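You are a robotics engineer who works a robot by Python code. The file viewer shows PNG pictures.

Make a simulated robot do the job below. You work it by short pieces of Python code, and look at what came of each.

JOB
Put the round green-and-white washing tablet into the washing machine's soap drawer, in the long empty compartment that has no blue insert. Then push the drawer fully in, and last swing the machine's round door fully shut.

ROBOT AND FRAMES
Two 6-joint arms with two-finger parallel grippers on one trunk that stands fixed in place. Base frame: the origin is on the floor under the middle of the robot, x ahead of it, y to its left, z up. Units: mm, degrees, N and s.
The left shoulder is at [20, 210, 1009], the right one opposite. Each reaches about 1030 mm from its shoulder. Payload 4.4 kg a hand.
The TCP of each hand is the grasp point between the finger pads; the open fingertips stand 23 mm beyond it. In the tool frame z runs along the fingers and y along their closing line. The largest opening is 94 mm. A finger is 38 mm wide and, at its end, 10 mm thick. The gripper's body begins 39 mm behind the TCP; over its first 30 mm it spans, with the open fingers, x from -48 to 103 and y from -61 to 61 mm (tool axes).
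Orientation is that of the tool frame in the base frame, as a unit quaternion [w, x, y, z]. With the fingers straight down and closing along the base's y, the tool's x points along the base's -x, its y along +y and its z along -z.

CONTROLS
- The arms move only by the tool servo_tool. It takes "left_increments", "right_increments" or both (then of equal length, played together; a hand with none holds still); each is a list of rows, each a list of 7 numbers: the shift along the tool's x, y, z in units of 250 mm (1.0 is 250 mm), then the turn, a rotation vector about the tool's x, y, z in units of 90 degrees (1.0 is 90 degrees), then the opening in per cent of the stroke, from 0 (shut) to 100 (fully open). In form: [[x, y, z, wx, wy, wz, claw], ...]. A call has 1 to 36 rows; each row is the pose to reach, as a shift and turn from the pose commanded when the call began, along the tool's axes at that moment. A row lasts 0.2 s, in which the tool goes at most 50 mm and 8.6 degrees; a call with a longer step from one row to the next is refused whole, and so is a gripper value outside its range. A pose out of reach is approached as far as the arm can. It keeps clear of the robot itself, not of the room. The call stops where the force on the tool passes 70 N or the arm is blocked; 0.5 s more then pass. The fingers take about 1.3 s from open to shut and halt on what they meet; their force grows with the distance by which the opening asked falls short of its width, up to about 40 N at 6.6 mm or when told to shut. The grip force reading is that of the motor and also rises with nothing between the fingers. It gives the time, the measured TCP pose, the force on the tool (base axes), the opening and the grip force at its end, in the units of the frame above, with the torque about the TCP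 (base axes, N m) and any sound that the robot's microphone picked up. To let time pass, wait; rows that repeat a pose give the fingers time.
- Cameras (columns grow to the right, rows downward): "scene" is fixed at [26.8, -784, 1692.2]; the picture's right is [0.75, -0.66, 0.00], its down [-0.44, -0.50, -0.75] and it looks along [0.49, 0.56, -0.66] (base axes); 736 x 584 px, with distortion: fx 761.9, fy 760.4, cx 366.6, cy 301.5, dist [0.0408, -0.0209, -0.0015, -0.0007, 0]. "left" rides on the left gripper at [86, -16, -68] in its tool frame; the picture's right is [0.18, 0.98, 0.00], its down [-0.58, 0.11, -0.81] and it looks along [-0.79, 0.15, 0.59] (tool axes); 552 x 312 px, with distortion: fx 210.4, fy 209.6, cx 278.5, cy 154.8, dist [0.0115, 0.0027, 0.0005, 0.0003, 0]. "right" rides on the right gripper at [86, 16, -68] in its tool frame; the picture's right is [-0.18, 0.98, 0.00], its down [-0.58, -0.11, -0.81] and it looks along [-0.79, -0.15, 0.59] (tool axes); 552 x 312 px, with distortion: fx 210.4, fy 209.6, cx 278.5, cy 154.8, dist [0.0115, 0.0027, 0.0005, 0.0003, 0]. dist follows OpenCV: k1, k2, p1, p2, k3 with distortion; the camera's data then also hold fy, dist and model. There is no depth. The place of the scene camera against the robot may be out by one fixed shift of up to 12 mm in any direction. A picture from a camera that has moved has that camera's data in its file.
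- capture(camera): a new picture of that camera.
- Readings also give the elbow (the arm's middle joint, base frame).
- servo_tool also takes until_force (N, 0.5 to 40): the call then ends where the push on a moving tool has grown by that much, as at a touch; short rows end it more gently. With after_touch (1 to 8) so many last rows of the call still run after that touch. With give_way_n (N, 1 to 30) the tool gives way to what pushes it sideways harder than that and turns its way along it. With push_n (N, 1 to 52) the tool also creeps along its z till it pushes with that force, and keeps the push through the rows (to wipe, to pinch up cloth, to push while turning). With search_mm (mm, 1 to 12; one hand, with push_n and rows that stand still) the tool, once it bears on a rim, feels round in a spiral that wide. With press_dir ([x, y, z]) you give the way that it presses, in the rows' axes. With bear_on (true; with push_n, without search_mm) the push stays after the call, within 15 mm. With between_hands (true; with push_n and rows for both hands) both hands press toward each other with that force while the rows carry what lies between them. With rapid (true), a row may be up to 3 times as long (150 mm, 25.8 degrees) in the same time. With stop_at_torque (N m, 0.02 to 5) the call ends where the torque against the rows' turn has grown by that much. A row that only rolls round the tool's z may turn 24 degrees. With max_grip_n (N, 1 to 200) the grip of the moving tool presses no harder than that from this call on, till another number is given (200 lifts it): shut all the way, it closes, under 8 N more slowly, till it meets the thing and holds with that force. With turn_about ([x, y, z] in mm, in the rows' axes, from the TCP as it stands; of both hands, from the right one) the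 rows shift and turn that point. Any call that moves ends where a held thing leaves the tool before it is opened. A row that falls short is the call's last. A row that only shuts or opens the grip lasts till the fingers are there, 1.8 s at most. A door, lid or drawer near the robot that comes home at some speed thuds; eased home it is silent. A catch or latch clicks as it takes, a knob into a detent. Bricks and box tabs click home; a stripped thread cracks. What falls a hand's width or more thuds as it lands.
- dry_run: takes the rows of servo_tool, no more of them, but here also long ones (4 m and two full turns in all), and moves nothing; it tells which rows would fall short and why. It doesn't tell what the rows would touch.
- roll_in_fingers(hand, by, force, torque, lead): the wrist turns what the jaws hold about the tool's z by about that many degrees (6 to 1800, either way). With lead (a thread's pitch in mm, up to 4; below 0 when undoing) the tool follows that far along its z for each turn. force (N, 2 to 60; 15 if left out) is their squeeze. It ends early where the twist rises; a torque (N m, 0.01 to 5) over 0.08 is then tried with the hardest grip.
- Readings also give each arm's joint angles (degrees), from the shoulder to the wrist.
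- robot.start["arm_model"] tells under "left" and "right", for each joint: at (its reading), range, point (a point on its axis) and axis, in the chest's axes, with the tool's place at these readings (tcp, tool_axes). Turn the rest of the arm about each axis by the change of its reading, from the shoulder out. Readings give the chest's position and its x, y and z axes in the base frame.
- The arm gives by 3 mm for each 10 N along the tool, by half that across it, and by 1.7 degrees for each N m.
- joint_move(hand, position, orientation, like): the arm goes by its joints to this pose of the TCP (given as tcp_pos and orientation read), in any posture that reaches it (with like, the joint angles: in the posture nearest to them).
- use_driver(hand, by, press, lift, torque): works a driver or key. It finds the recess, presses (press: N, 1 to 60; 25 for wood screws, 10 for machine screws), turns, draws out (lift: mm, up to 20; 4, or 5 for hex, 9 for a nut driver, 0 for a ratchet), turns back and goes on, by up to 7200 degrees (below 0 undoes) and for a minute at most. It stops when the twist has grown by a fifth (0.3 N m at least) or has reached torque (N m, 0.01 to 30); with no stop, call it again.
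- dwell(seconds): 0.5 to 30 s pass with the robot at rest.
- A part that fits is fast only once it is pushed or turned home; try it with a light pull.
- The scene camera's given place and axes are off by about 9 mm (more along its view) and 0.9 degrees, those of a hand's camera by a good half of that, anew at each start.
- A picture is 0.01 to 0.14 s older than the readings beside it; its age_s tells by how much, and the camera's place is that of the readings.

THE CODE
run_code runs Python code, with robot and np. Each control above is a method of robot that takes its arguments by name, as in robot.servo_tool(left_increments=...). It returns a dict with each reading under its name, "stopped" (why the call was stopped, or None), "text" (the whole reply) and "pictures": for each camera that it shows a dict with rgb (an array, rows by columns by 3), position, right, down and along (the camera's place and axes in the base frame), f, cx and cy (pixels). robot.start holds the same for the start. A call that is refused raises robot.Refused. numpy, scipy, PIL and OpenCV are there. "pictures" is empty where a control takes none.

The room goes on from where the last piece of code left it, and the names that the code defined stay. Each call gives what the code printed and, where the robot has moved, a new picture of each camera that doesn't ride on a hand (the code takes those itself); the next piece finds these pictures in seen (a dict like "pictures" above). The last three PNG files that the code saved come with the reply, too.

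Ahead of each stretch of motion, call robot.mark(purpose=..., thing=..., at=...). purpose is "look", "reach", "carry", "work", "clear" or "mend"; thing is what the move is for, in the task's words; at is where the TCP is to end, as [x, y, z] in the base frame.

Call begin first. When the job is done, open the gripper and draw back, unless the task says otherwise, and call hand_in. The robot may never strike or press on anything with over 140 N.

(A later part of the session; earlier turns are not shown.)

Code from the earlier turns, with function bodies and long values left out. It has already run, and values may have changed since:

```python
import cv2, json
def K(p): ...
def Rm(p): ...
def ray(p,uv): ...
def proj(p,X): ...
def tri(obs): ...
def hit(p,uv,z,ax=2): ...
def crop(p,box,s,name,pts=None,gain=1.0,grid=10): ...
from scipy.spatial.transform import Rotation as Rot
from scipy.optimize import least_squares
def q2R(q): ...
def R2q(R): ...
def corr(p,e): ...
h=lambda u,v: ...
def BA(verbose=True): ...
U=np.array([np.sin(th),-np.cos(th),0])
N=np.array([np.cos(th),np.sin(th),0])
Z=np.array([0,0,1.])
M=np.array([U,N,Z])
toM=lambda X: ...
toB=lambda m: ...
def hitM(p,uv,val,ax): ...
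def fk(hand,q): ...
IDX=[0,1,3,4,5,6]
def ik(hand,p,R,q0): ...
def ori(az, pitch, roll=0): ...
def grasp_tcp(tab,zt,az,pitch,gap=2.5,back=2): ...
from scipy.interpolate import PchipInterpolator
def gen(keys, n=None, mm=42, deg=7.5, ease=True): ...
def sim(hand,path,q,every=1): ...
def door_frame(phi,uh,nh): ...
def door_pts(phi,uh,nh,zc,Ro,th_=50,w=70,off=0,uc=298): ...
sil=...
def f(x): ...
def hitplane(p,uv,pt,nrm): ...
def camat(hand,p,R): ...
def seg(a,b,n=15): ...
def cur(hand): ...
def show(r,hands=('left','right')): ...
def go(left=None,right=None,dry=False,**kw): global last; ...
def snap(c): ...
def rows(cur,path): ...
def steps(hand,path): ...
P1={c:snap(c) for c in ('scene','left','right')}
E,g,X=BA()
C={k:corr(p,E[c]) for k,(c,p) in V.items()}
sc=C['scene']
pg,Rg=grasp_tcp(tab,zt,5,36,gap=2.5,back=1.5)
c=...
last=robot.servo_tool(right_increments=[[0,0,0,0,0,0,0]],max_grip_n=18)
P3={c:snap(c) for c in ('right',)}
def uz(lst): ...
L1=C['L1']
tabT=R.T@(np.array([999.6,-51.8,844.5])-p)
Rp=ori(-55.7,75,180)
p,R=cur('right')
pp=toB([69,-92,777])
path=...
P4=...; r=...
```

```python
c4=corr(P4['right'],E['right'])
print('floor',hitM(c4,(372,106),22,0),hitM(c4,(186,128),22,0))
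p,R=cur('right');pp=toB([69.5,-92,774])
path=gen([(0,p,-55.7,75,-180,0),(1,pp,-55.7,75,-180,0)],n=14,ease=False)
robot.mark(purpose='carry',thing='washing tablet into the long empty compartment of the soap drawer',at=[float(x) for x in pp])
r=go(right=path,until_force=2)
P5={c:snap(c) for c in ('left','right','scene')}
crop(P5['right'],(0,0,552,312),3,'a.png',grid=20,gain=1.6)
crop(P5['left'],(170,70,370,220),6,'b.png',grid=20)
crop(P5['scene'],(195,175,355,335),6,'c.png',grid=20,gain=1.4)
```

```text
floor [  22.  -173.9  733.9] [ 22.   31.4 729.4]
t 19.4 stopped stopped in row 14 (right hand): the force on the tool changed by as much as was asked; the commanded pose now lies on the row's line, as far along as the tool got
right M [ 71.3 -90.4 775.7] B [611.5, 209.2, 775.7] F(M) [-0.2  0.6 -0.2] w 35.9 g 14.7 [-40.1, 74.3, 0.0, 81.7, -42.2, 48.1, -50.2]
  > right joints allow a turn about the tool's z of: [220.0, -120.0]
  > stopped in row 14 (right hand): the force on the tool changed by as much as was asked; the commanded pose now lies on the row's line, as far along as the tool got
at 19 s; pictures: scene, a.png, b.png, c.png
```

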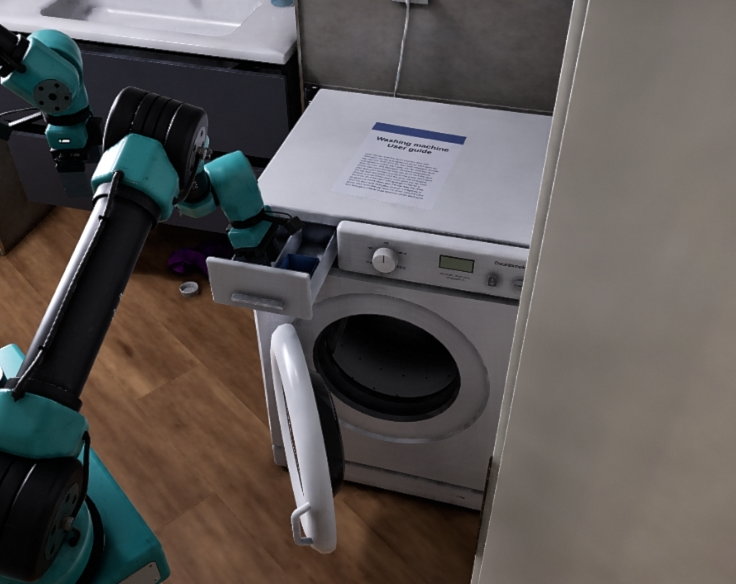

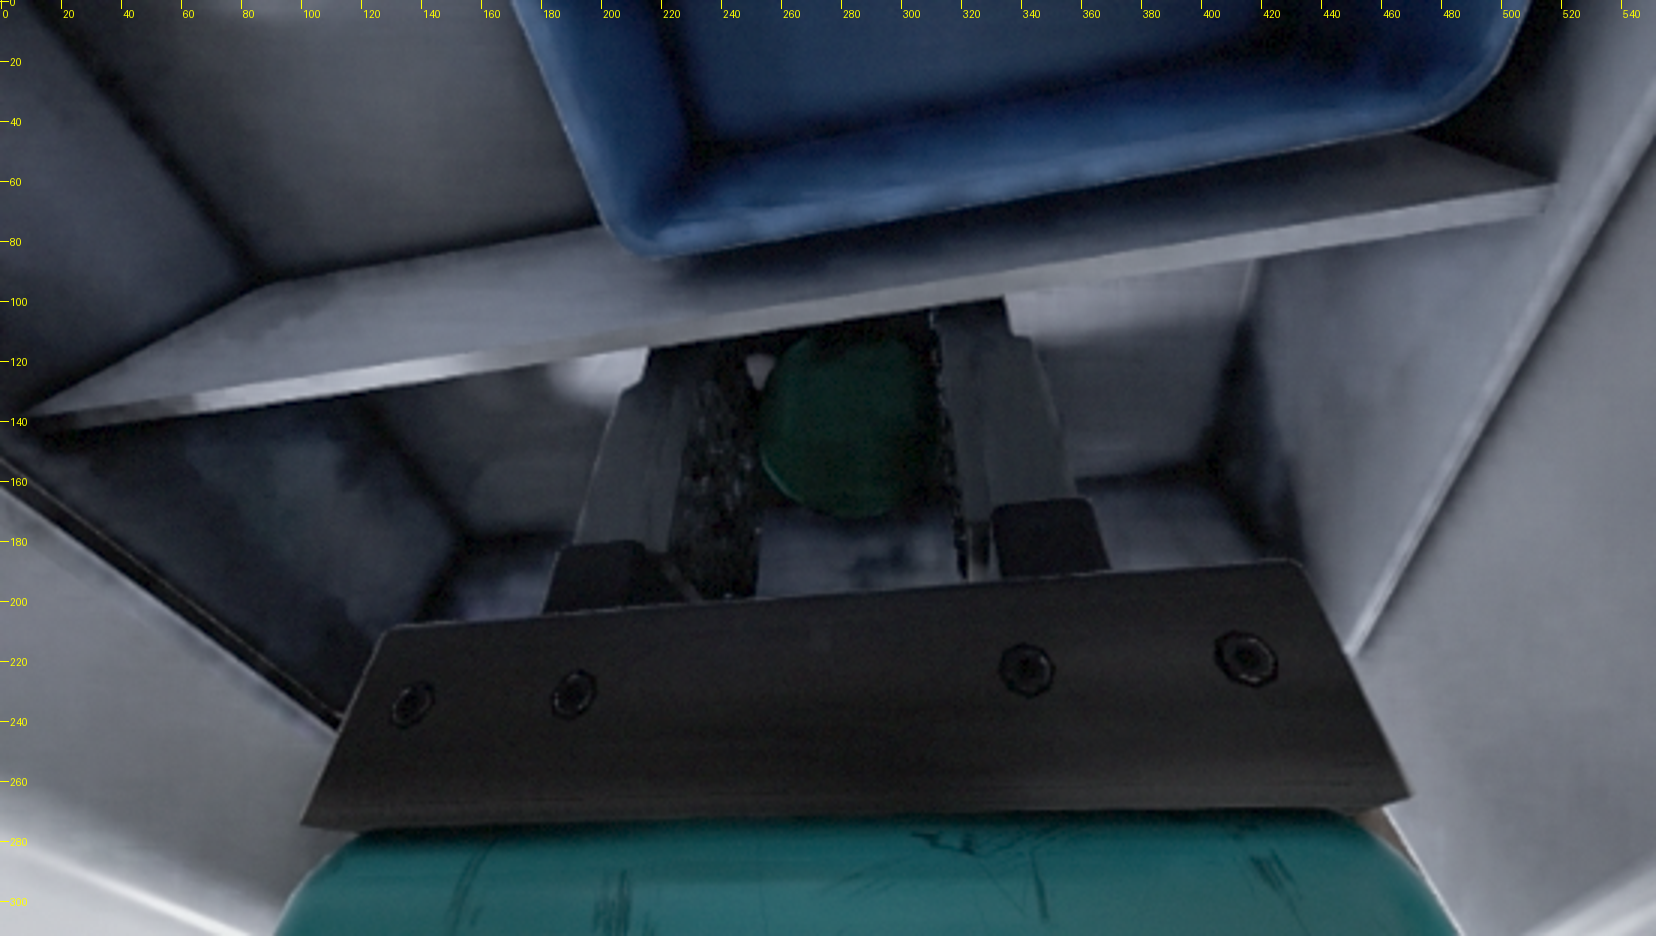

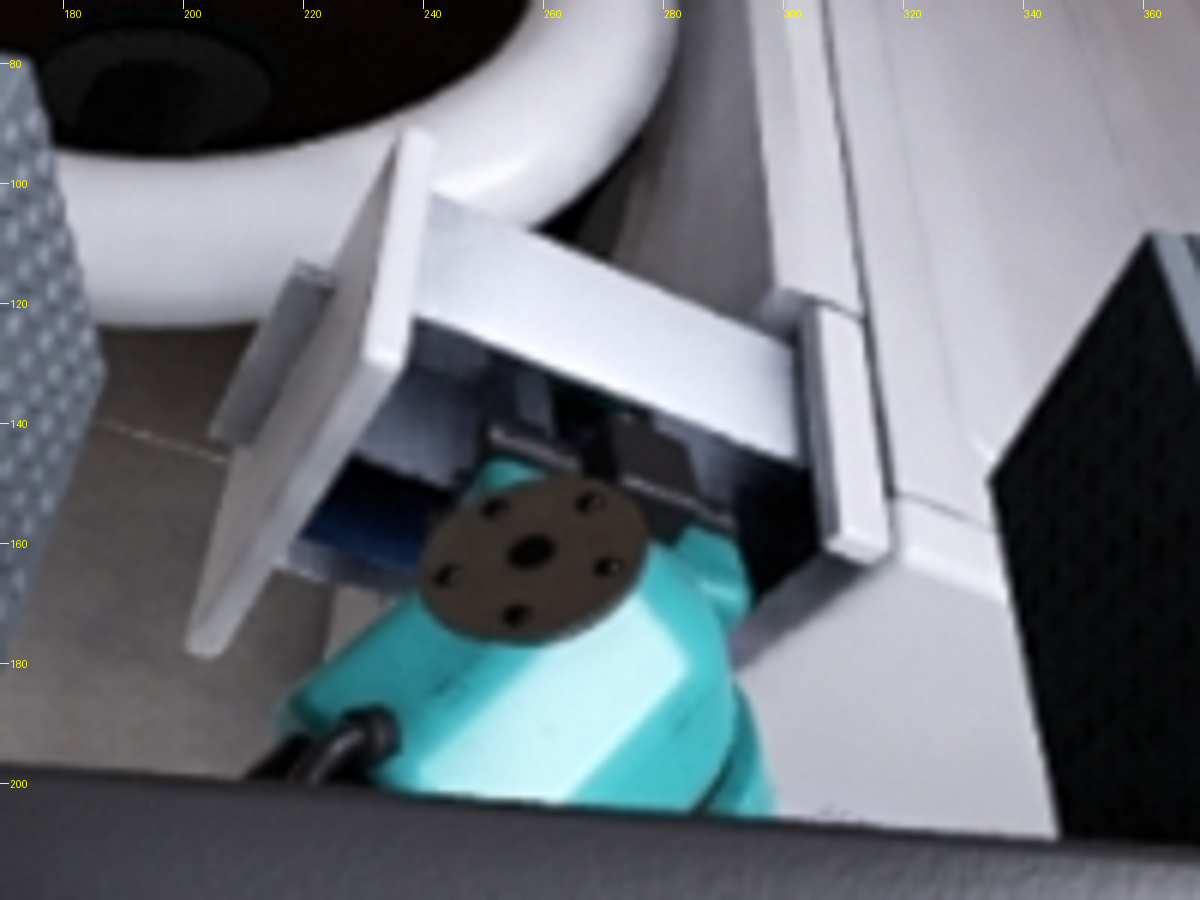

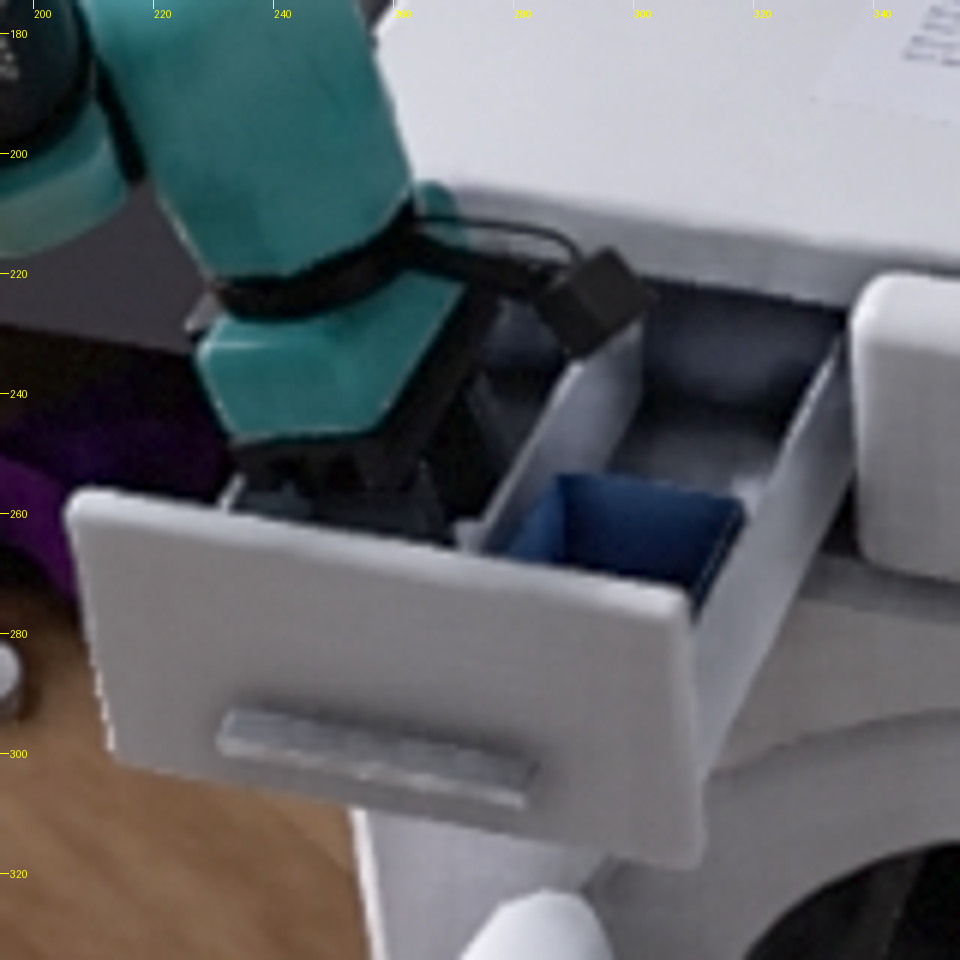

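```python
robot.mark(purpose='clear',thing='washing tablet',at=[float(x) for x in cur('right')[0]])
last=robot.servo_tool(right_increments=[[0,0,0,0,0,0,54]]);show(last,['right'])
P6={c:snap(c) for c in ('right',)}
crop(P6['right'],(140,60,440,220),4,'a.png',grid=20,gain=2)
def gen2(keys,n=None,mm=36,deg=7,ease=True):
    s=np.array([k[0] for k in keys],float);R0=keys[0][2]
    Y=np.array([[*k[1],*np.degrees(Rot.from_matrix(R0.T@k[2]).as_rotvec()),k[3]] for k in keys],float)
    f=PchipInterpolator(s,Y);ss=np.linspace(s[0],s[-1],400);d=np.diff(f(ss),axis=0)
    c=np.r_[0,np.cumsum(1e-6+np.maximum(np.linalg.norm(d[:,:3],axis=1)/mm,np.linalg.norm(d[:,3:6],axis=1)/deg))]
    if n is None: n=int(np.ceil(c[-1]+(2 if ease else 0)))
    w=np.ones(n)
    if ease and n>=4: w[0]=w[-1]=.33;w[1]=w[-2]=.67
    t=np.cumsum(w)/w.sum()*c[-1]
    return [(y[:3],R0@Rot.from_rotvec(np.radians(y[3:6])).as_matrix(),float(np.clip(y[6],0,100))) for y in f(np.interp(t,c,ss))]
tilt=lambda a:Rot.from_rotvec(U*np.radians(a)).as_matrix()@Rp
Rpush=tilt(32);print(M@Rpush[:,2],[M@Rpush@[x,y,23] for x in(-19,19) for y in(-10,10)])
p,R=cur('right')
path=gen2([(0,p,R,54),(.25,toB([68,-93,848]),tilt(2),54),(.52,toB([78,-170,890]),tilt(18),15),(.78,toB([88,-236,862]),tilt(30),0),(1,toB([91,-228,812]),Rpush,0)],mm=26)
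print(steps('right',path));q=sim('right',path,last['right_joint angles'])
q=sim('right',[(toB([91,n,812]),Rpush,0) for n in (-200,-150,-100,-50)],q)
r=go(right=path+[(toB([91,n,812]),Rpush,0) for n in (-200,-150,-100,-50)],dry=True)
```

```text
t 20.1 stopped None
right M [ 71.2 -90.5 775.8] B [611.4, 209.2, 775.8] F(M) [ 0.4  0.8 -0.4] w 50.6 g 0.1 [-40.1, 74.3, 0.0, 81.7, -42.2, 48.1, -50.2]
  > right joints allow a turn about the tool's z of: [220.0, -120.0]
[ 0.3  0.5 -0.8] [array([-12.4,  22.9, -17.7]), array([-12.4,   5.9, -28.3]), array([24.3, 17.6, -9.4]), array([ 24.3,   0.7, -20. ])]
(14, np.float64(24.3), np.float64(4.6))
0 [ 71. -90. 784.] [-40.  74.  81. -42.  49. -51.] 0.0 elb [  76. -385. 1197.] wr [ 25. -91. 955.] cam [ 150. -107.  875.]
1 [ 70. -90. 800.] [-41.  72.  81. -41.  50. -51.] 0.0 elb [  76. -390. 1207.] wr [ 25. -91. 971.] cam [ 149. -107.  891.]
2 [ 69. -91. 824.] [-41.  70.  82. -40.  50. -52.] 0.0 elb [  76. -398. 1224.] wr [ 24. -94. 995.] cam [ 148. -109.  916.]
3 [ 68. -93. 848.] [-42.  68.  84. -40.  51. -52.] 0.0 elb [  77. -408. 1242.] wr [  22.  -99. 1019.] cam [ 147. -112.  939.]
4 [  69. -108.  867.] [-42.  64.  90. -45.  46. -46.] 0.0 elb [  85. -425. 1270.] wr [  23. -125. 1037.] cam [ 148. -133.  956.]
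5 [  72. -129.  879.] [-42.  60.  99. -53.  40. -37.] 0.0 elb [  97. -444. 1296.] wr [  26. -158. 1047.] cam [ 151. -160.  966.]
6 [  75. -152.  887.] [-42.  56. 107. -64.  35. -25.] 0.0 elb [ 111. -463. 1318.] wr [  29. -194. 1053.] cam [ 154. -190.  972.]
7 [  79. -175.  890.] [-40.  53. 115. -80.  32.  -9.] 0.0 elb [ 130. -478. 1333.] wr [  33. -231. 1051.] cam [ 158. -220.  971.]
8 [  82. -199.  885.] [-37.  51. 122. -97.  32.   7.] 0.0 elb [ 149. -488. 1339.] wr [  36. -266. 1043.] cam [ 161. -249.  963.]
9 [  86. -221.  877.] [ -35.   50.  127. -113.   33.   21.] 0.0 elb [ 167. -491. 1339.] wr [  40. -298. 1029.] cam [ 165. -277.  951.]
10 [  88. -236.  859.] [ -32.   51.  130. -126.   37.   32.] 0.0 elb [ 182. -485. 1328.] wr [  42. -322. 1007.] cam [ 167. -296.  931.]
11 [  89. -234.  835.] [ -31.   54.  130. -132.   39.   37.] 0.0 elb [ 188. -468. 1307.] wr [  43. -324.  981.] cam [ 168. -296.  905.]
12 [  90. -231.  820.] [ -30.   56.  129. -134.   40.   39.] 0.0 elb [ 191. -457. 1293.] wr [  44. -321.  965.] cam [ 169. -293.  889.]
13 [  91. -228.  812.] [ -29.   57.  128. -135.   41.   39.] 0.0 elb [ 193. -452. 1286.] wr [  45. -319.  957.] cam [ 170. -290.  881.]
0 [  91. -200.  812.] [ -30.   58.  124. -132.   39.   36.] 0.0 elb [ 187. -446. 1280.] wr [  45. -291.  957.] cam [ 170. -262.  881.]
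1 [  91. -150.  812.] [ -31.   61.  116. -125.   35.   28.] 0.0 elb [ 176. -432. 1265.] wr [  45. -241.  957.] cam [ 170. -212.  881.]
2 [  91. -100.  812.] [ -32.   64.  107. -117.   32.   20.] 0.0 elb [ 163. -418. 1246.] wr [  45. -191.  957.] cam [ 170. -162.  881.]
3 [ 91. -50. 812.] [ -33.   68.   97. -106.   30.    9.] 0.0 elb [ 147. -402. 1223.] wr [  45. -141.  957.] cam [ 170. -112.  881.]
every row is in reach
at 20 s; pictures: scene, a.png
```

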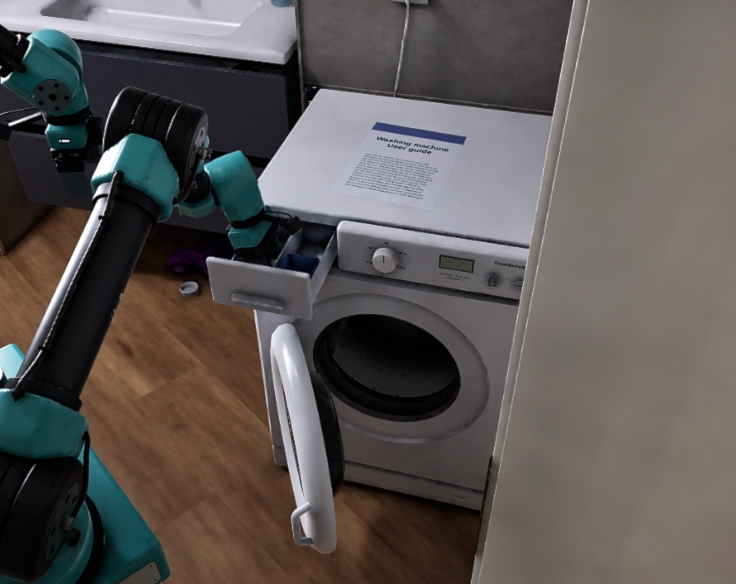

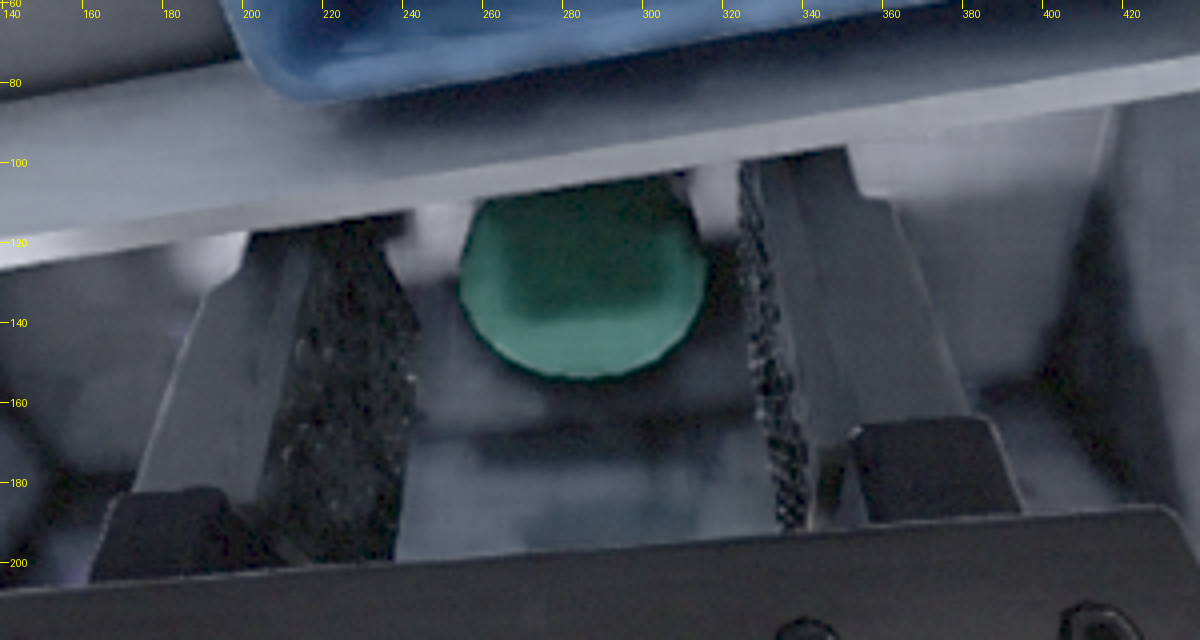

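```python
robot.mark(purpose='reach',thing='soap drawer',at=[float(x) for x in path[-1][0]])
r=go(right=path)
P7={c:snap(c) for c in ('left','right','scene')}
crop(P7['right'],(0,0,552,312),2,'a.png',grid=20,gain=1.4)
crop(P7['left'],(170,70,370,220),6,'b.png',grid=20)
crop(P7['scene'],(195,175,355,335),6,'c.png',grid=20,gain=1.4)
print('post front',hitM(L1,(308,161),0,0),hitM(L1,(306,121),0,0),'panel back',hitM(L1,(236,131),2.5,0),'ctrl front',hitM(L1,(259,185),200,0),'machine front',hitM(L1,(296,90),0,0))
```

```text
t 23.3 stopped None
right M [  90.3 -230.7  813.6] B [506.3, 114.4, 813.6] F(M) [-0.6  0.5  0.7] w 0.0 g 12.7 [-29.7, 56.6, 0.0, 128.5, -134.2, 40.9, 39.0]
  > right joints allow a turn about the tool's z of: [130.0, -210.0]
post front [  0.  -32.4 843.4] [  0.  -26.3 730.7] panel back [   2.5 -180.7  833.9] ctrl front [200.  -39.  805.7] machine front [  0.  -48.  632.7]
at 23 s; pictures: scene, a.png, b.png, c.png
```

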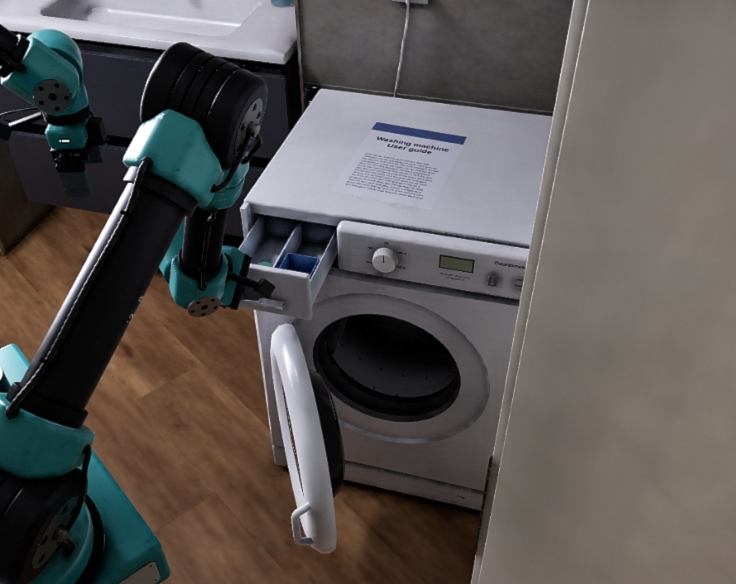

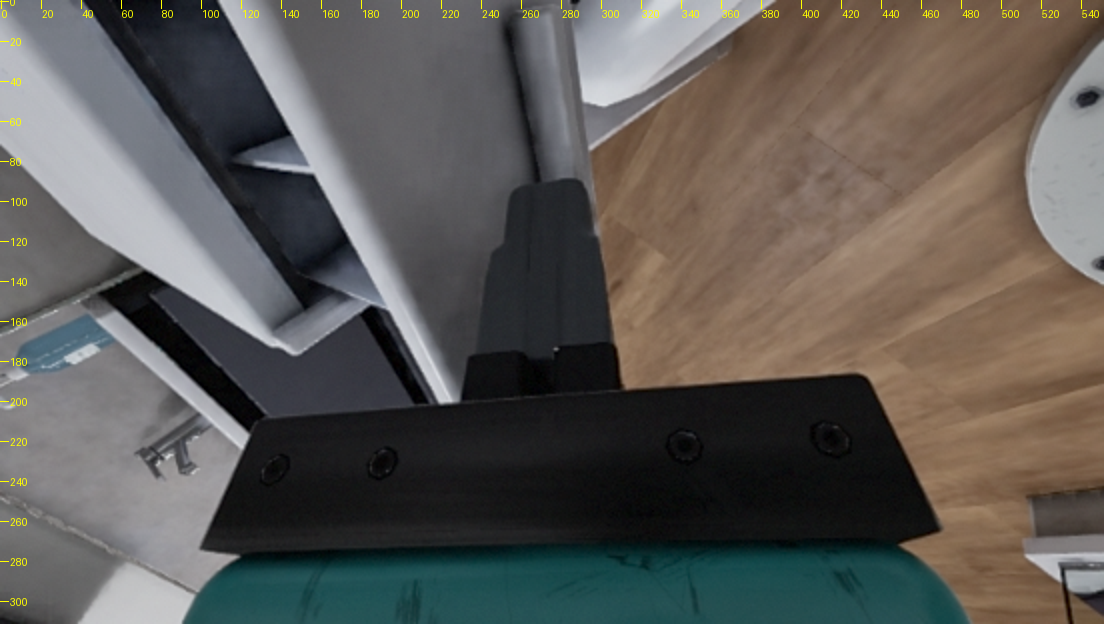

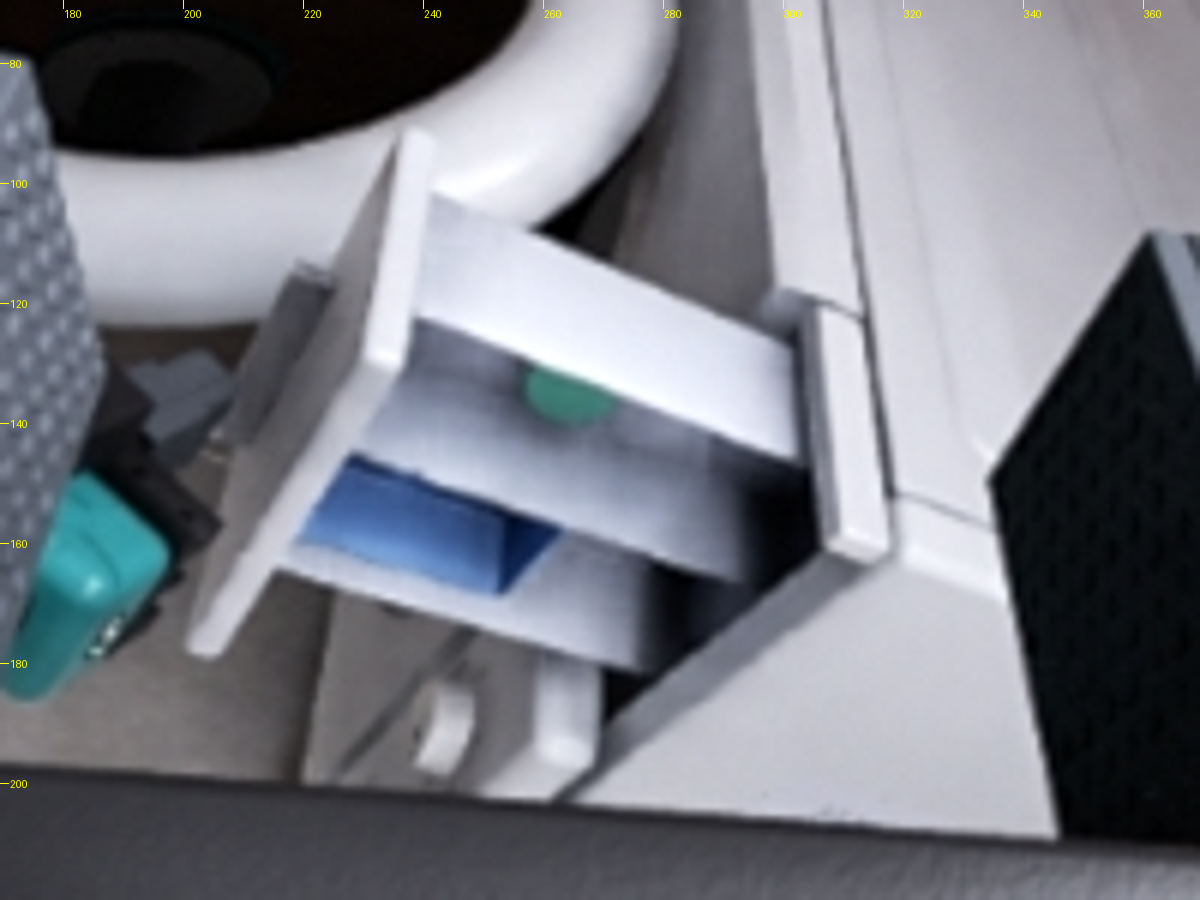

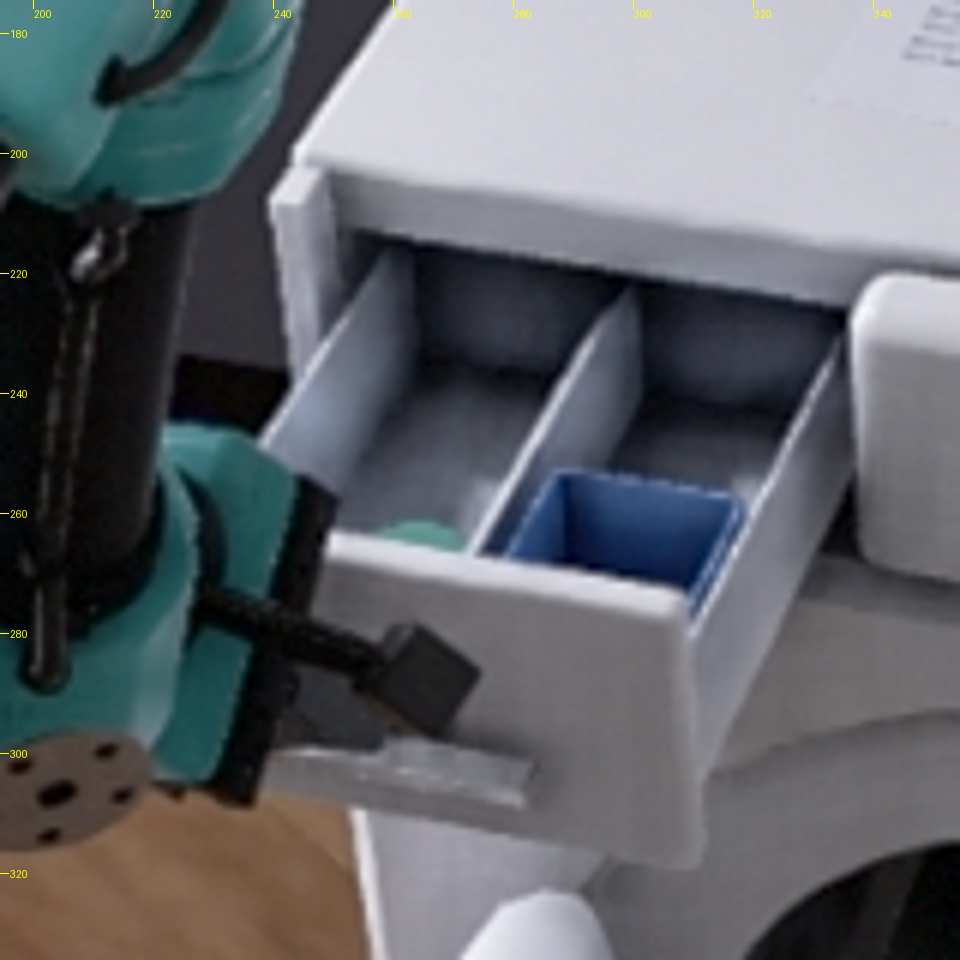

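```python
robot.mark(purpose='work',thing='soap drawer',at=[float(x) for x in toB([91,-61,812])])
p,R=cur('right')
r=go(right=gen2([(0,p,R,0),(1,toB([91,-82,812]),Rpush,0)],mm=13))
if r['stopped'] is None and np.linalg.norm(r['right_contact_force'])<25:
    p,R=cur('right')
    r=go(right=gen2([(0,p,R,0),(1,p+N*34,R,0)],n=9,ease=False),until_force=14)
P8={c:snap(c) for c in ('left','right','scene')}
crop(P8['right'],(0,0,552,312),2,'a.png',grid=20,gain=1.4)
crop(P8['left'],(220,70,370,220),7,'b.png',grid=20)
```

```text
t 26.6 stopped None
right M [ 90.5 -81.3 812.1] B [629.8, 198.4, 812.1] F(M) [-0.  -1.7  0.4] w 0.0 g 12.6 [-32.3, 65.4, 0.0, 103.3, -112.9, 31.7, 16.0]
  > right joints allow a turn about the tool's z of: [150.0, -190.0]
t 28.7 stopped stopped in row 8 (right hand): the force on the tool changed by as much as was asked; the commanded pose now lies on the row's line, as far along as the tool got
right M [ 89.5 -63.8 811.2] B [643.7, 209.1, 811.2] F(M) [ 0.9 -6.8  1.4] w 0.0 g 12.4 [-32.8, 66.8, 0.0, 99.5, -107.7, 30.7, 10.4]
  > right joints allow a turn about the tool's z of: [160.0, -180.0]
  > heard: click
  > stopped in row 8 (right hand): the force on the tool changed by as much as was asked; the commanded pose now lies on the row's line, as far along as the tool got
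at 29 s; pictures: scene, a.png, b.png
```

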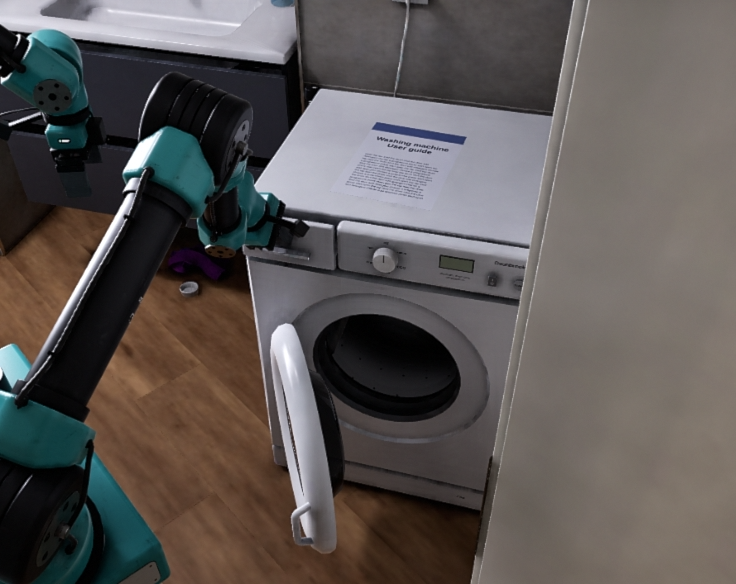

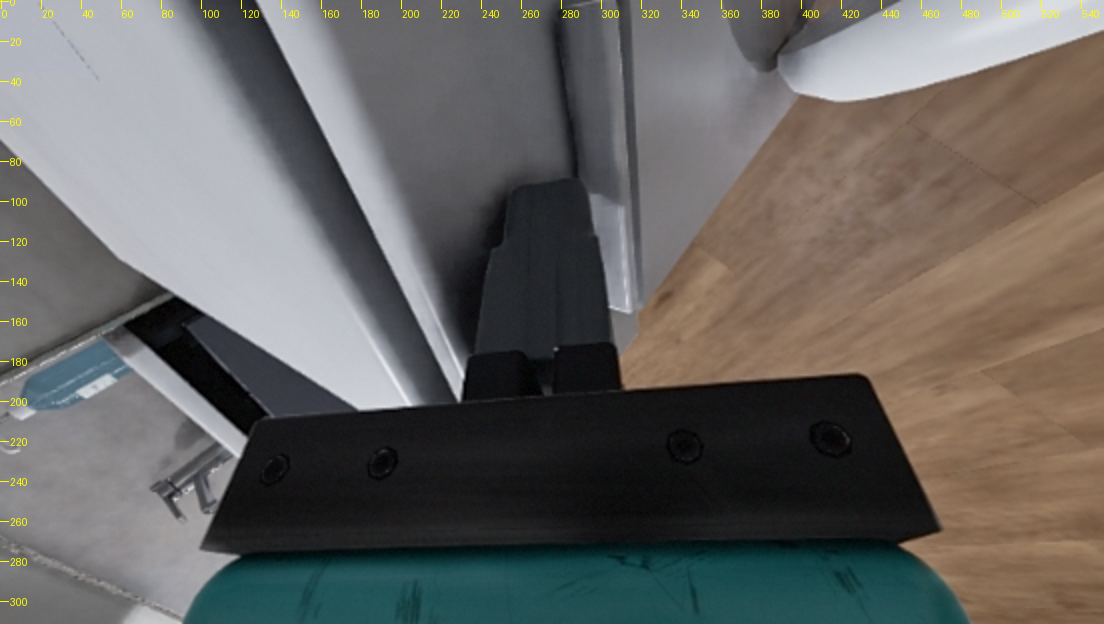

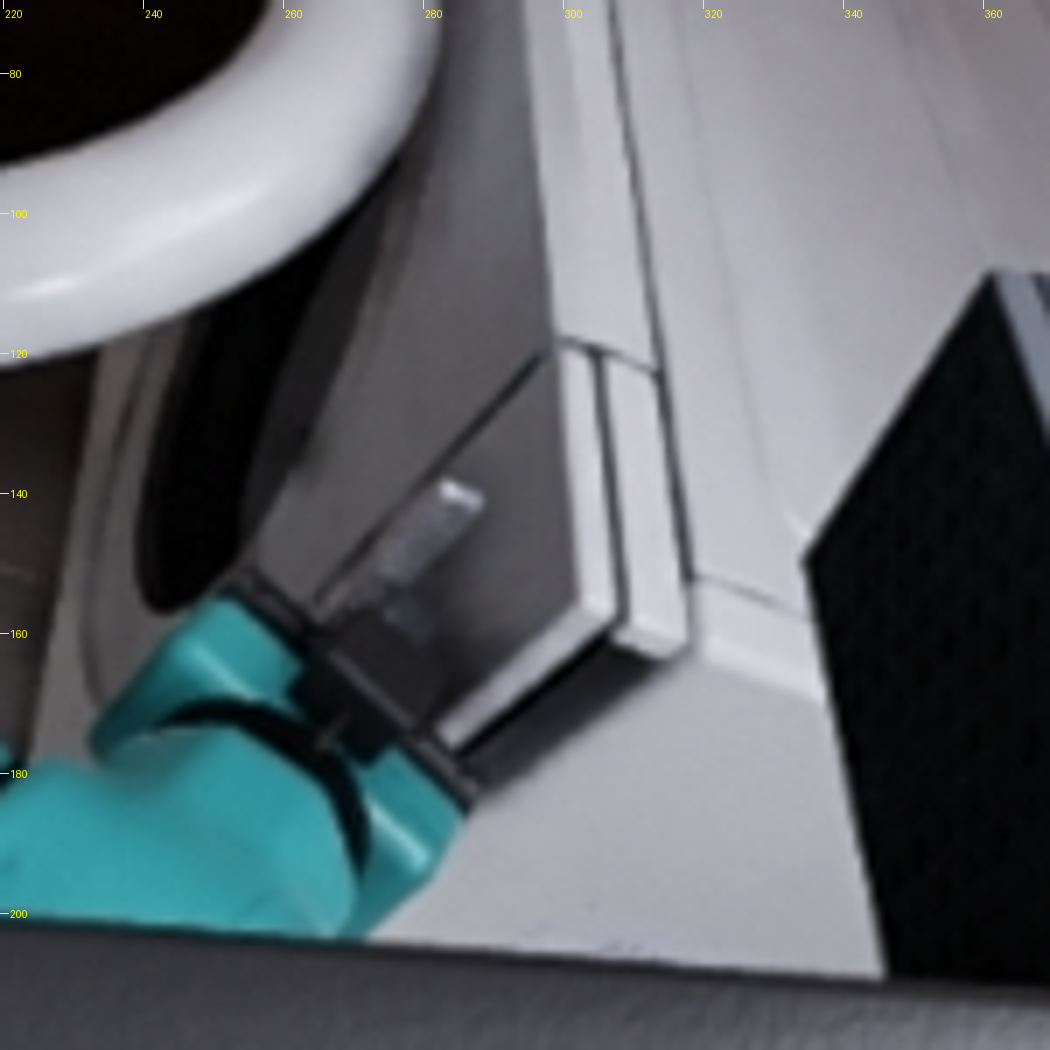

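```python
silL=np.array([(218,30.5),(185,34.5),(160,43.5),(129.5,85),(134,101),(197,124),(215,122.5),(259,107),(276,88),(282,70),(275,49),(250,34.5)],float)
def dpts(x,ex=.85):
    phi,uh,nh,zc,Ro,th_,w,off=x
    H,e,o=door_frame(phi,uh,nh); t=np.linspace(0,2*np.pi,120,endpoint=False)[:,None]; s=np.linspace(0,2*np.pi,24,endpoint=False)[None]
    se=lambda x:np.sign(x)*abs(x)**ex
    r=Ro-w/2+w/2*se(np.cos(s)); d=off+th_/2*se(np.sin(s))+0*t
    a=(298-uh)+r*np.cos(t); z=zc+r*np.sin(t)
    return (H+a[...,None]*e+d[...,None]*o+z[...,None]*Z).reshape(-1,3)
def f(x):
    Xd=toB(dpts(x));r=[]
    for c_,s_ in ((sc,sil),(L1,silL)):
        hull=cv2.convexHull(proj(c_,Xd).astype(np.float32));r+=[cv2.pointPolygonTest(hull,tuple(p),True) for p in s_]
    return np.array(r+[(x[1]-65)/30,(x[6]-70)/10,x[7]/1])
s=least_squares(f,[60,63,-60,470,230,48,70,.5],diff_step=2e-3);print(s.x,s.fun);dq=s.x
H,e,o=door_frame(*dq[:3])
for uv in [(215,41),(259,64),(200,95.5),(156,70)]:
    x=hitplane(L1,uv,H+8*o,o);a=(x-H)@e-(298-dq[1]);print('inner r',np.hypot(a,x[2]-dq[3]))
for a_,b_ in [((293,517),(129.5,60)),((298,541),(141,45)),((307,504),(134.5,71))]:
    x,er=tri([(sc,a_),(L1,b_)]);x=toM(x);print('handle',x,(x-H)@e,(x-H)@o,er)
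pts=np.array([hitM(sc,uv,-42,1) for uv in [(313,352),(370,313.5),(459.5,382),(405,421),(330,324),(440,342),(350,408),(440,412)]])
print('porthole',least_squares(lambda c:np.hypot(pts[:,0]-c[0],pts[:,2]-c[1])-c[2],[300,470,170]).x)
crop(P1['left'],(110,20,310,140),6,'a.png',pts=proj(L1,toB(dpts(dq)))[6::24],grid=20)
```

```text
[ 59.6  54.3 -37.4 458.2 232.7  47.2  67.9   0.1] [ 0.6 -0.2  0.8 -0.4 -0.5 -0.2 -1.  -0.7 -0.2  0.8  1.6  0.1 -1.   0.1
  0.1  0.4  0.7  1.9 -0.8 -1.  -1.  -1.1  1.   0.8 -0.6 -0.6 -0.4 -0.2
  0.1]
inner r 164.38442022148962
inner r 157.5846812084196
inner r 144.0404118098743
inner r 156.74322194884422
handle [ 238.4 -451.5  498.4] 450.254462382545 50.8790337947534 [3.5, 3.5]
handle [ 239.5 -449.8  413.7] 449.34380321809385 49.06861681407982 [0.9, 0.9]
handle [ 257.  -431.5  514.6] 442.4152592848423 24.724739320912523 [1.5, 1.5]
porthole [299.1 468.6 164.8]
at 29 s; pictures: a.png
```

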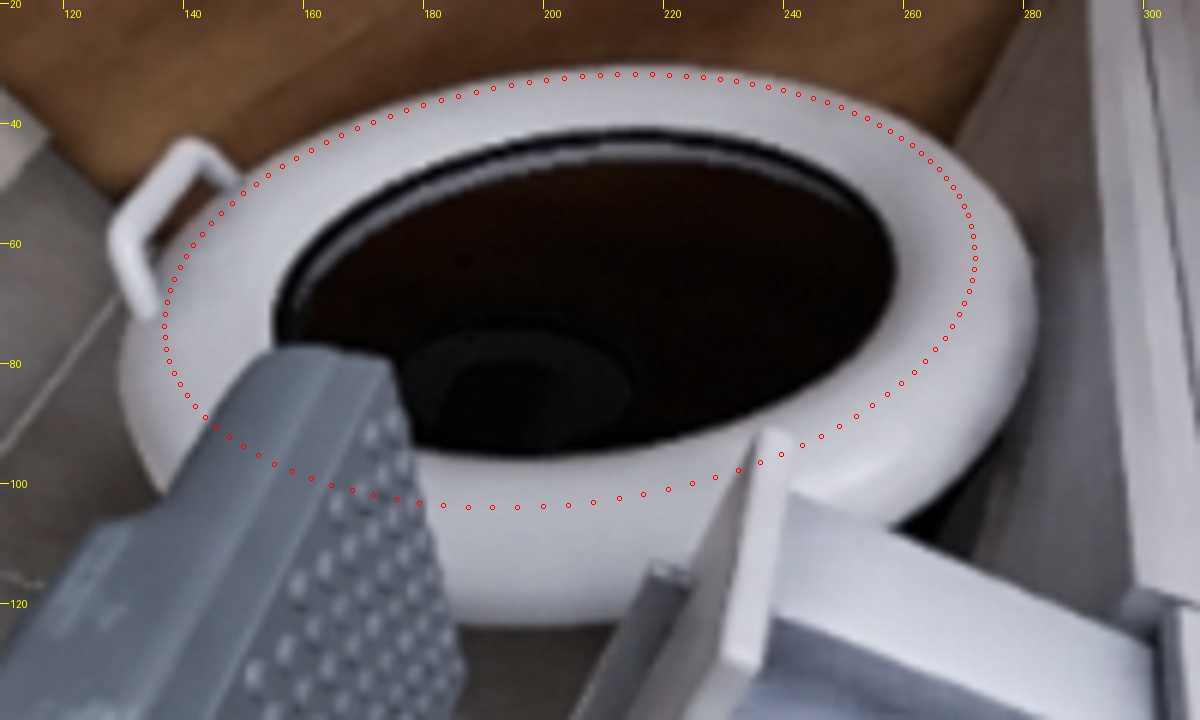

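```python
def door_pose(phi,a=354.5,off=40,z=597):
    H_,e_,o_=door_frame(phi,81.5,-52);R=ori(34.3-(20+phi*40/60),33)
    tips=np.array([M@R@[x,y,23] for x in(-19,19) for y in(-9,9)]);lead=(-tips@o_).max()+ (M@R@[-19,0,23])@o_
    return toB(H_+a*e_+(off+lead)*o_+z*Z)-R@[-19,0,23],R
qL0=np.array(last['left_joint angles'],float)
pd,Rd=door_pose(65);qd,er=ik('left',pd,Rd,[-32,91,0,128,12,-85,-13]);print(qd,er)
pL,RL_=cur('left');qL0,_=ik('left',pL,RL_,qL0)
n=26
w=np.ones(n);w[:3]=[.2,.45,.75];w[-3:]=[.75,.5,.3];tt=np.cumsum(w)/w.sum()
pl=[];QL=[]
for t in tt:
    q=qL0+(qd-qL0)*t;p_,R_,_=fk('left',q);Uu,_,Vt=np.linalg.svd(R_);pl.append((p_,Uu@Vt,float(np.clip(100-t*160,0,100))));QL.append(q)
p,R=cur('right')
pr=gen2([(0,p,R,0),(.18,toB([115,-125,850]),R,10),(1,toB([440,-230,1040]),tilt(15),100)],n=18);pr+= [pr[-1]]*(n-18)
print(steps('left',pl),steps('right',pr))
q=last['right_joint angles'];DP=dpts(dq)[::3]
def body(hand,q):
    p_,R_,pts=fk(hand,q);return np.array(seg(pts[1],pts[3],10)+seg(pts[3],pts[5],10)+seg(pts[5],p_,6)+[p_+R_@[100,0,-68],p_+R_@[-19,0,23]])
for i in range(n):
    q,er=ik('right',pr[i][0],pr[i][1],q);a=body('left',QL[i]);b=body('right',q)
    print(i,np.round(toM(pl[i][0])),np.round(QL[i][IDX]),np.round(q[IDX]),round(er,1),'arms',round(np.linalg.norm(a[:,None]-b[None],axis=2).min()),'door',round(np.linalg.norm(toM(a)[:,None]-DP[None],axis=2).min()))
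print('R elbow',toM(fk('right',q)[2][3]))
sw=[(*door_pose(ph),0) for ph in (60,50,40,30,20,10,0,-3)];ql=qd
for s_ in sw:
    ql,er=ik('left',s_[0],s_[1],ql);a=body('left',ql);print(np.round(toM(s_[0])),np.round(ql[IDX]),round(er,1),round(np.linalg.norm(a[:,None]-b[None],axis=2).min()))
r=go(left=pl+sw,right=pr+[pr[-1]]*len(sw),dry=True)
```

```text
[-29.2  91.9   0.  126.8  10.8 -87.2 -14.4] 1.6831156036550588e-13
(26, np.float64(37.0), np.float64(3.77)) (26, np.float64(29.8), np.float64(1.69))
0 [-173. -214. 1007.] [  1.   4. 140. -31.  40. -12.] [ -33.   66.  101. -109.   31.   12.] 0.0 arms 208 door 421
1 [-159. -212.  999.] [  0.   5. 140. -30.  37. -12.] [ -32.   63.  105. -111.   31.   14.] 0.0 arms 192 door 405
2 [-134. -209.  985.] [ -1.   8. 140. -29.  33. -12.] [ -32.   60.  110. -114.   32.   17.] 0.0 arms 174 door 379
3 [-102. -207.  967.] [ -2.  12. 139. -27.  27. -12.] [ -30.   57.  113. -116.   31.   17.] 0.0 arms 168 door 345
4 [ -71. -208.  948.] [ -3.  16. 138. -25.  22. -12.] [ -28.   54.  115. -116.   31.   16.] 0.0 arms 166 door 313
5 [ -40. -209.  930.] [ -5.  20. 138. -24.  16. -12.] [ -27.   51.  118. -116.   30.   13.] 0.0 arms 166 door 281
6 [ -11. -213.  912.] [ -6.  24. 137. -22.  11. -12.] [ -25.   48.  119. -114.   29.    9.] 0.0 arms 169 door 252
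7 [  16. -218.  893.] [ -7.  28. 137. -20.   5. -12.] [ -24.   45.  120. -110.   28.    4.] 0.0 arms 161 door 223
8 [  43. -224.  875.] [ -9.  32. 136. -18.  -0. -12.] [ -23.   42.  121. -106.   27.   -2.] 0.0 arms 163 door 195
9 [  67. -231.  856.] [-10.  35. 135. -16.  -6. -13.] [-22.  40. 121. -99.  26. -10.] 0.0 arms 174 door 169
10 [  89. -239.  837.] [-11.  39. 135. -14. -12. -13.] [-21.  38. 120. -92.  26. -19.] 0.0 arms 192 door 145
11 [ 110. -249.  818.] [-13.  43. 134. -12. -17. -13.] [-20.  36. 119. -83.  26. -29.] 0.0 arms 216 door 122
12 [ 128. -259.  798.] [-14.  47. 134. -11. -23. -13.] [-19.  35. 116. -74.  28. -40.] 0.0 arms 243 door 101
13 [ 144. -269.  779.] [-15.  51. 133.  -9. -28. -13.] [-18.  34. 113. -65.  30. -51.] 0.0 arms 274 door 82
14 [ 158. -281.  759.] [-17.  55. 132.  -7. -34. -13.] [-17.  34. 109. -58.  33. -60.] 0.0 arms 307 door 63
15 [ 169. -292.  740.] [-18.  59. 132.  -5. -40. -13.] [-16.  34. 105. -51.  36. -69.] 0.0 arms 342 door 47
16 [ 178. -305.  720.] [-19.  63. 131.  -3. -45. -13.] [-15.  35. 101. -48.  39. -74.] 0.0 arms 342 door 31
17 [ 185. -317.  701.] [-21.  66. 131.  -1. -51. -14.] [-15.  35. 100. -47.  40. -76.] 0.0 arms 328 door 17
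18 [ 189. -330.  683.] [-22.  70. 130.   1. -56. -14.] [-15.  35. 100. -47.  40. -76.] 0.0 arms 309 door 6
19 [ 190. -343.  665.] [-23.  74. 129.   2. -62. -14.] [-15.  35. 100. -47.  40. -76.] 0.0 arms 295 door 10
20 [ 190. -356.  647.] [-25.  78. 129.   4. -67. -14.] [-15.  35. 100. -47.  40. -76.] 0.0 arms 286 door 11
21 [ 186. -370.  631.] [-26.  82. 128.   6. -73. -14.] [-15.  35. 100. -47.  40. -76.] 0.0 arms 282 door 8
22 [ 181. -383.  615.] [-27.  86. 128.   8. -79. -14.] [-15.  35. 100. -47.  40. -76.] 0.0 arms 284 door 13
23 [ 176. -393.  604.] [-28.  89. 127.   9. -83. -14.] [-15.  35. 100. -47.  40. -76.] 0.0 arms 290 door 23
24 [ 171. -400.  598.] [-29.  91. 127.  10. -86. -14.] [-15.  35. 100. -47.  40. -76.] 0.0 arms 295 door 30
25 [ 168. -404.  594.] [-29.  92. 127.  11. -87. -14.] [-15.  35. 100. -47.  40. -76.] 0.0 arms 298 door 35
R elbow [ 290.7 -604.3 1373.9]
[ 198. -394.  594.] [-31.  91. 122.  15. -82. -13.] 0.0 288
[ 255. -367.  594.] [-33.  90. 112.  23. -72. -14.] 0.0 278
[ 305. -332.  594.] [-33.  89. 100.  31. -63. -18.] 0.0 278
[ 349. -288.  594.] [-31.  90.  88.  39. -56. -25.] 0.0 285
[ 384. -238.  594.] [-28.  92.  75.  48. -50. -35.] 0.0 281
[ 410. -182.  594.] [-25.  94.  61.  59. -46. -47.] 0.0 268
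[ 426. -123.  594.] [-21.  98.  45.  70. -44. -60.] 0.0 264
[ 429. -105.  594.] [-20. 100.  40.  74. -43. -65.] 0.0 266
left hand would fall short: row 14, 15, 16, 17, 18, 19, 20, 21, 22, 23, 24, 25, 26, 27, 28, 29, 30, 31, 32, 33, 34 (row 14: joint 6 at its end (1 is at the shoulder); short by 26.0 mm and 2.0 degrees; no clear posture reaches the last pose from here)
at 29 s; pictures: scene
```

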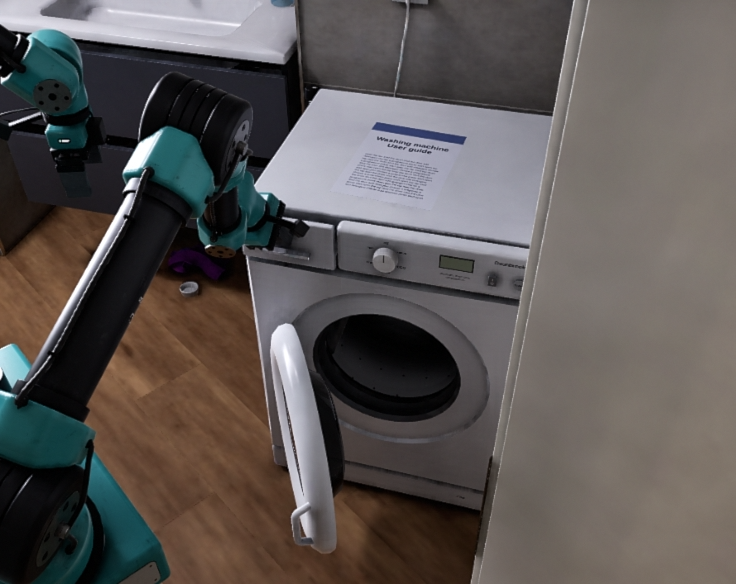

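```python
def box(x0,x1,y0,y1,z0,z1,n=5): return np.array(np.meshgrid(np.linspace(x0,x1,n),np.linspace(y0,y1,n),np.linspace(z0,z1,n))).reshape(3,-1).T
FING=np.vstack([box(-18.5,18.5,-9.5,9.5,-3,22.5,9),box(-19,19,-14,14,-39,-3)])
BODY=np.vstack([box(-26,26,-50,50,-57,-39),box(-28,28,-52,52,-100,-57),box(-52,-28,-20,20,-115,-65),box(72,112,0,38,-92,-52),box(-50,50,-50,50,-230,-120)])
def door_sd(Pm,phi):
    H_,e_,o_=door_frame(phi,81.5,-52);d=Pm-H_;a=d@e_-217.5;off=d@o_-16;z=Pm[:,2]-461;r=np.hypot(a,z)
    ring=(np.hypot((r-194)/38,off/24)-1)*24
    hd=np.sqrt((a-203)**2+np.maximum(abs(z)-55,0)**2+np.maximum(off-50,0)**2)-8
    return ring,hd
def dpose(phi,h,pitch,roll):
    H_,e_,o_=door_frame(phi,81.5,-52);R=ori(34.3-h,pitch,roll)
    F=FING@R.T@M.T;lead=F[np.argmax(-F@o_)]
    return toB(H_+354.5*e_+40*o_+598*Z-lead),R
def prof(phi):
    t=np.clip(phi/60,-.1,1.1);return 30+t*26,44+t*2,-60-t*10
q=np.array([-15,85,0,130,-135,70,120.])
for phi in (65,60,50,40,30,20,10,5,0,-2.5):
    p_,R_=dpose(phi,*prof(phi));q,er=ik('right',p_,R_,q);B=toM(p_+BODY@R_.T);rg,hd=door_sd(B,phi)
    print(phi,np.round(toM(p_)),np.round(q[IDX]),round(er,1),'ring',round(rg.min()),'handle',round(hd.min()),'front',round(-45-B[:,1].max()),'fing',round(door_sd(toM(p_+FING@R_.T),phi)[0].min(),1),'elb',np.round(toM(fk('right',q)[2][3])))
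```

```text
65 [ 180. -416.  604.] [  -6.   85.  138. -145.   88.  115.] 0.0 ring 29 handle 98 front 345 fing 0.0 elb [ 307. -403. 1028.]
60 [ 210. -406.  604.] [  -1.   83.  136. -150.   87.  110.] 0.0 ring 29 handle 100 front 336 fing 0.0 elb [ 346. -426. 1027.]
50 [ 266. -377.  603.] [   6.   79.  131. -158.   80.  101.] 0.0 ring 30 handle 105 front 311 fing 0.0 elb [ 397. -466. 1037.]
40 [ 316. -339.  603.] [   9.   76.  123. -163.   71.   95.] 0.0 ring 31 handle 109 front 277 fing 0.0 elb [ 420. -490. 1049.]
30 [ 359. -293.  602.] [  10.   75.  115. -164.   60.   92.] 4.4 ring 32 handle 114 front 234 fing 0.0 elb [ 425. -496. 1058.]
20 [ 393. -240.  602.] [   9.   75.  105. -164.   50.   88.] 7.6 ring 33 handle 118 front 185 fing 0.0 elb [ 421. -492. 1057.]
10 [ 418. -183.  601.] [   8.   77.   94. -164.   40.   86.] 8.1 ring 33 handle 121 front 129 fing 0.0 elb [ 411. -480. 1046.]
5 [ 426. -153.  601.] [   7.   79.   88. -164.   35.   85.] 7.6 ring 33 handle 123 front 99 fing 0.0 elb [ 404. -473. 1036.]
0 [ 432. -122.  601.] [   6.   81.   81. -164.   30.   84.] 6.5 ring 33 handle 125 front 69 fing 0.0 elb [ 396. -465. 1023.]
-2.5 [ 433. -107.  601.] [   6.   82.   78. -164.   27.   84.] 5.8 ring 32 handle 126 front 54 fing 0.0 elb [ 391. -460. 1016.]
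at 29 s; pictures: none, as the robot has not moved
```

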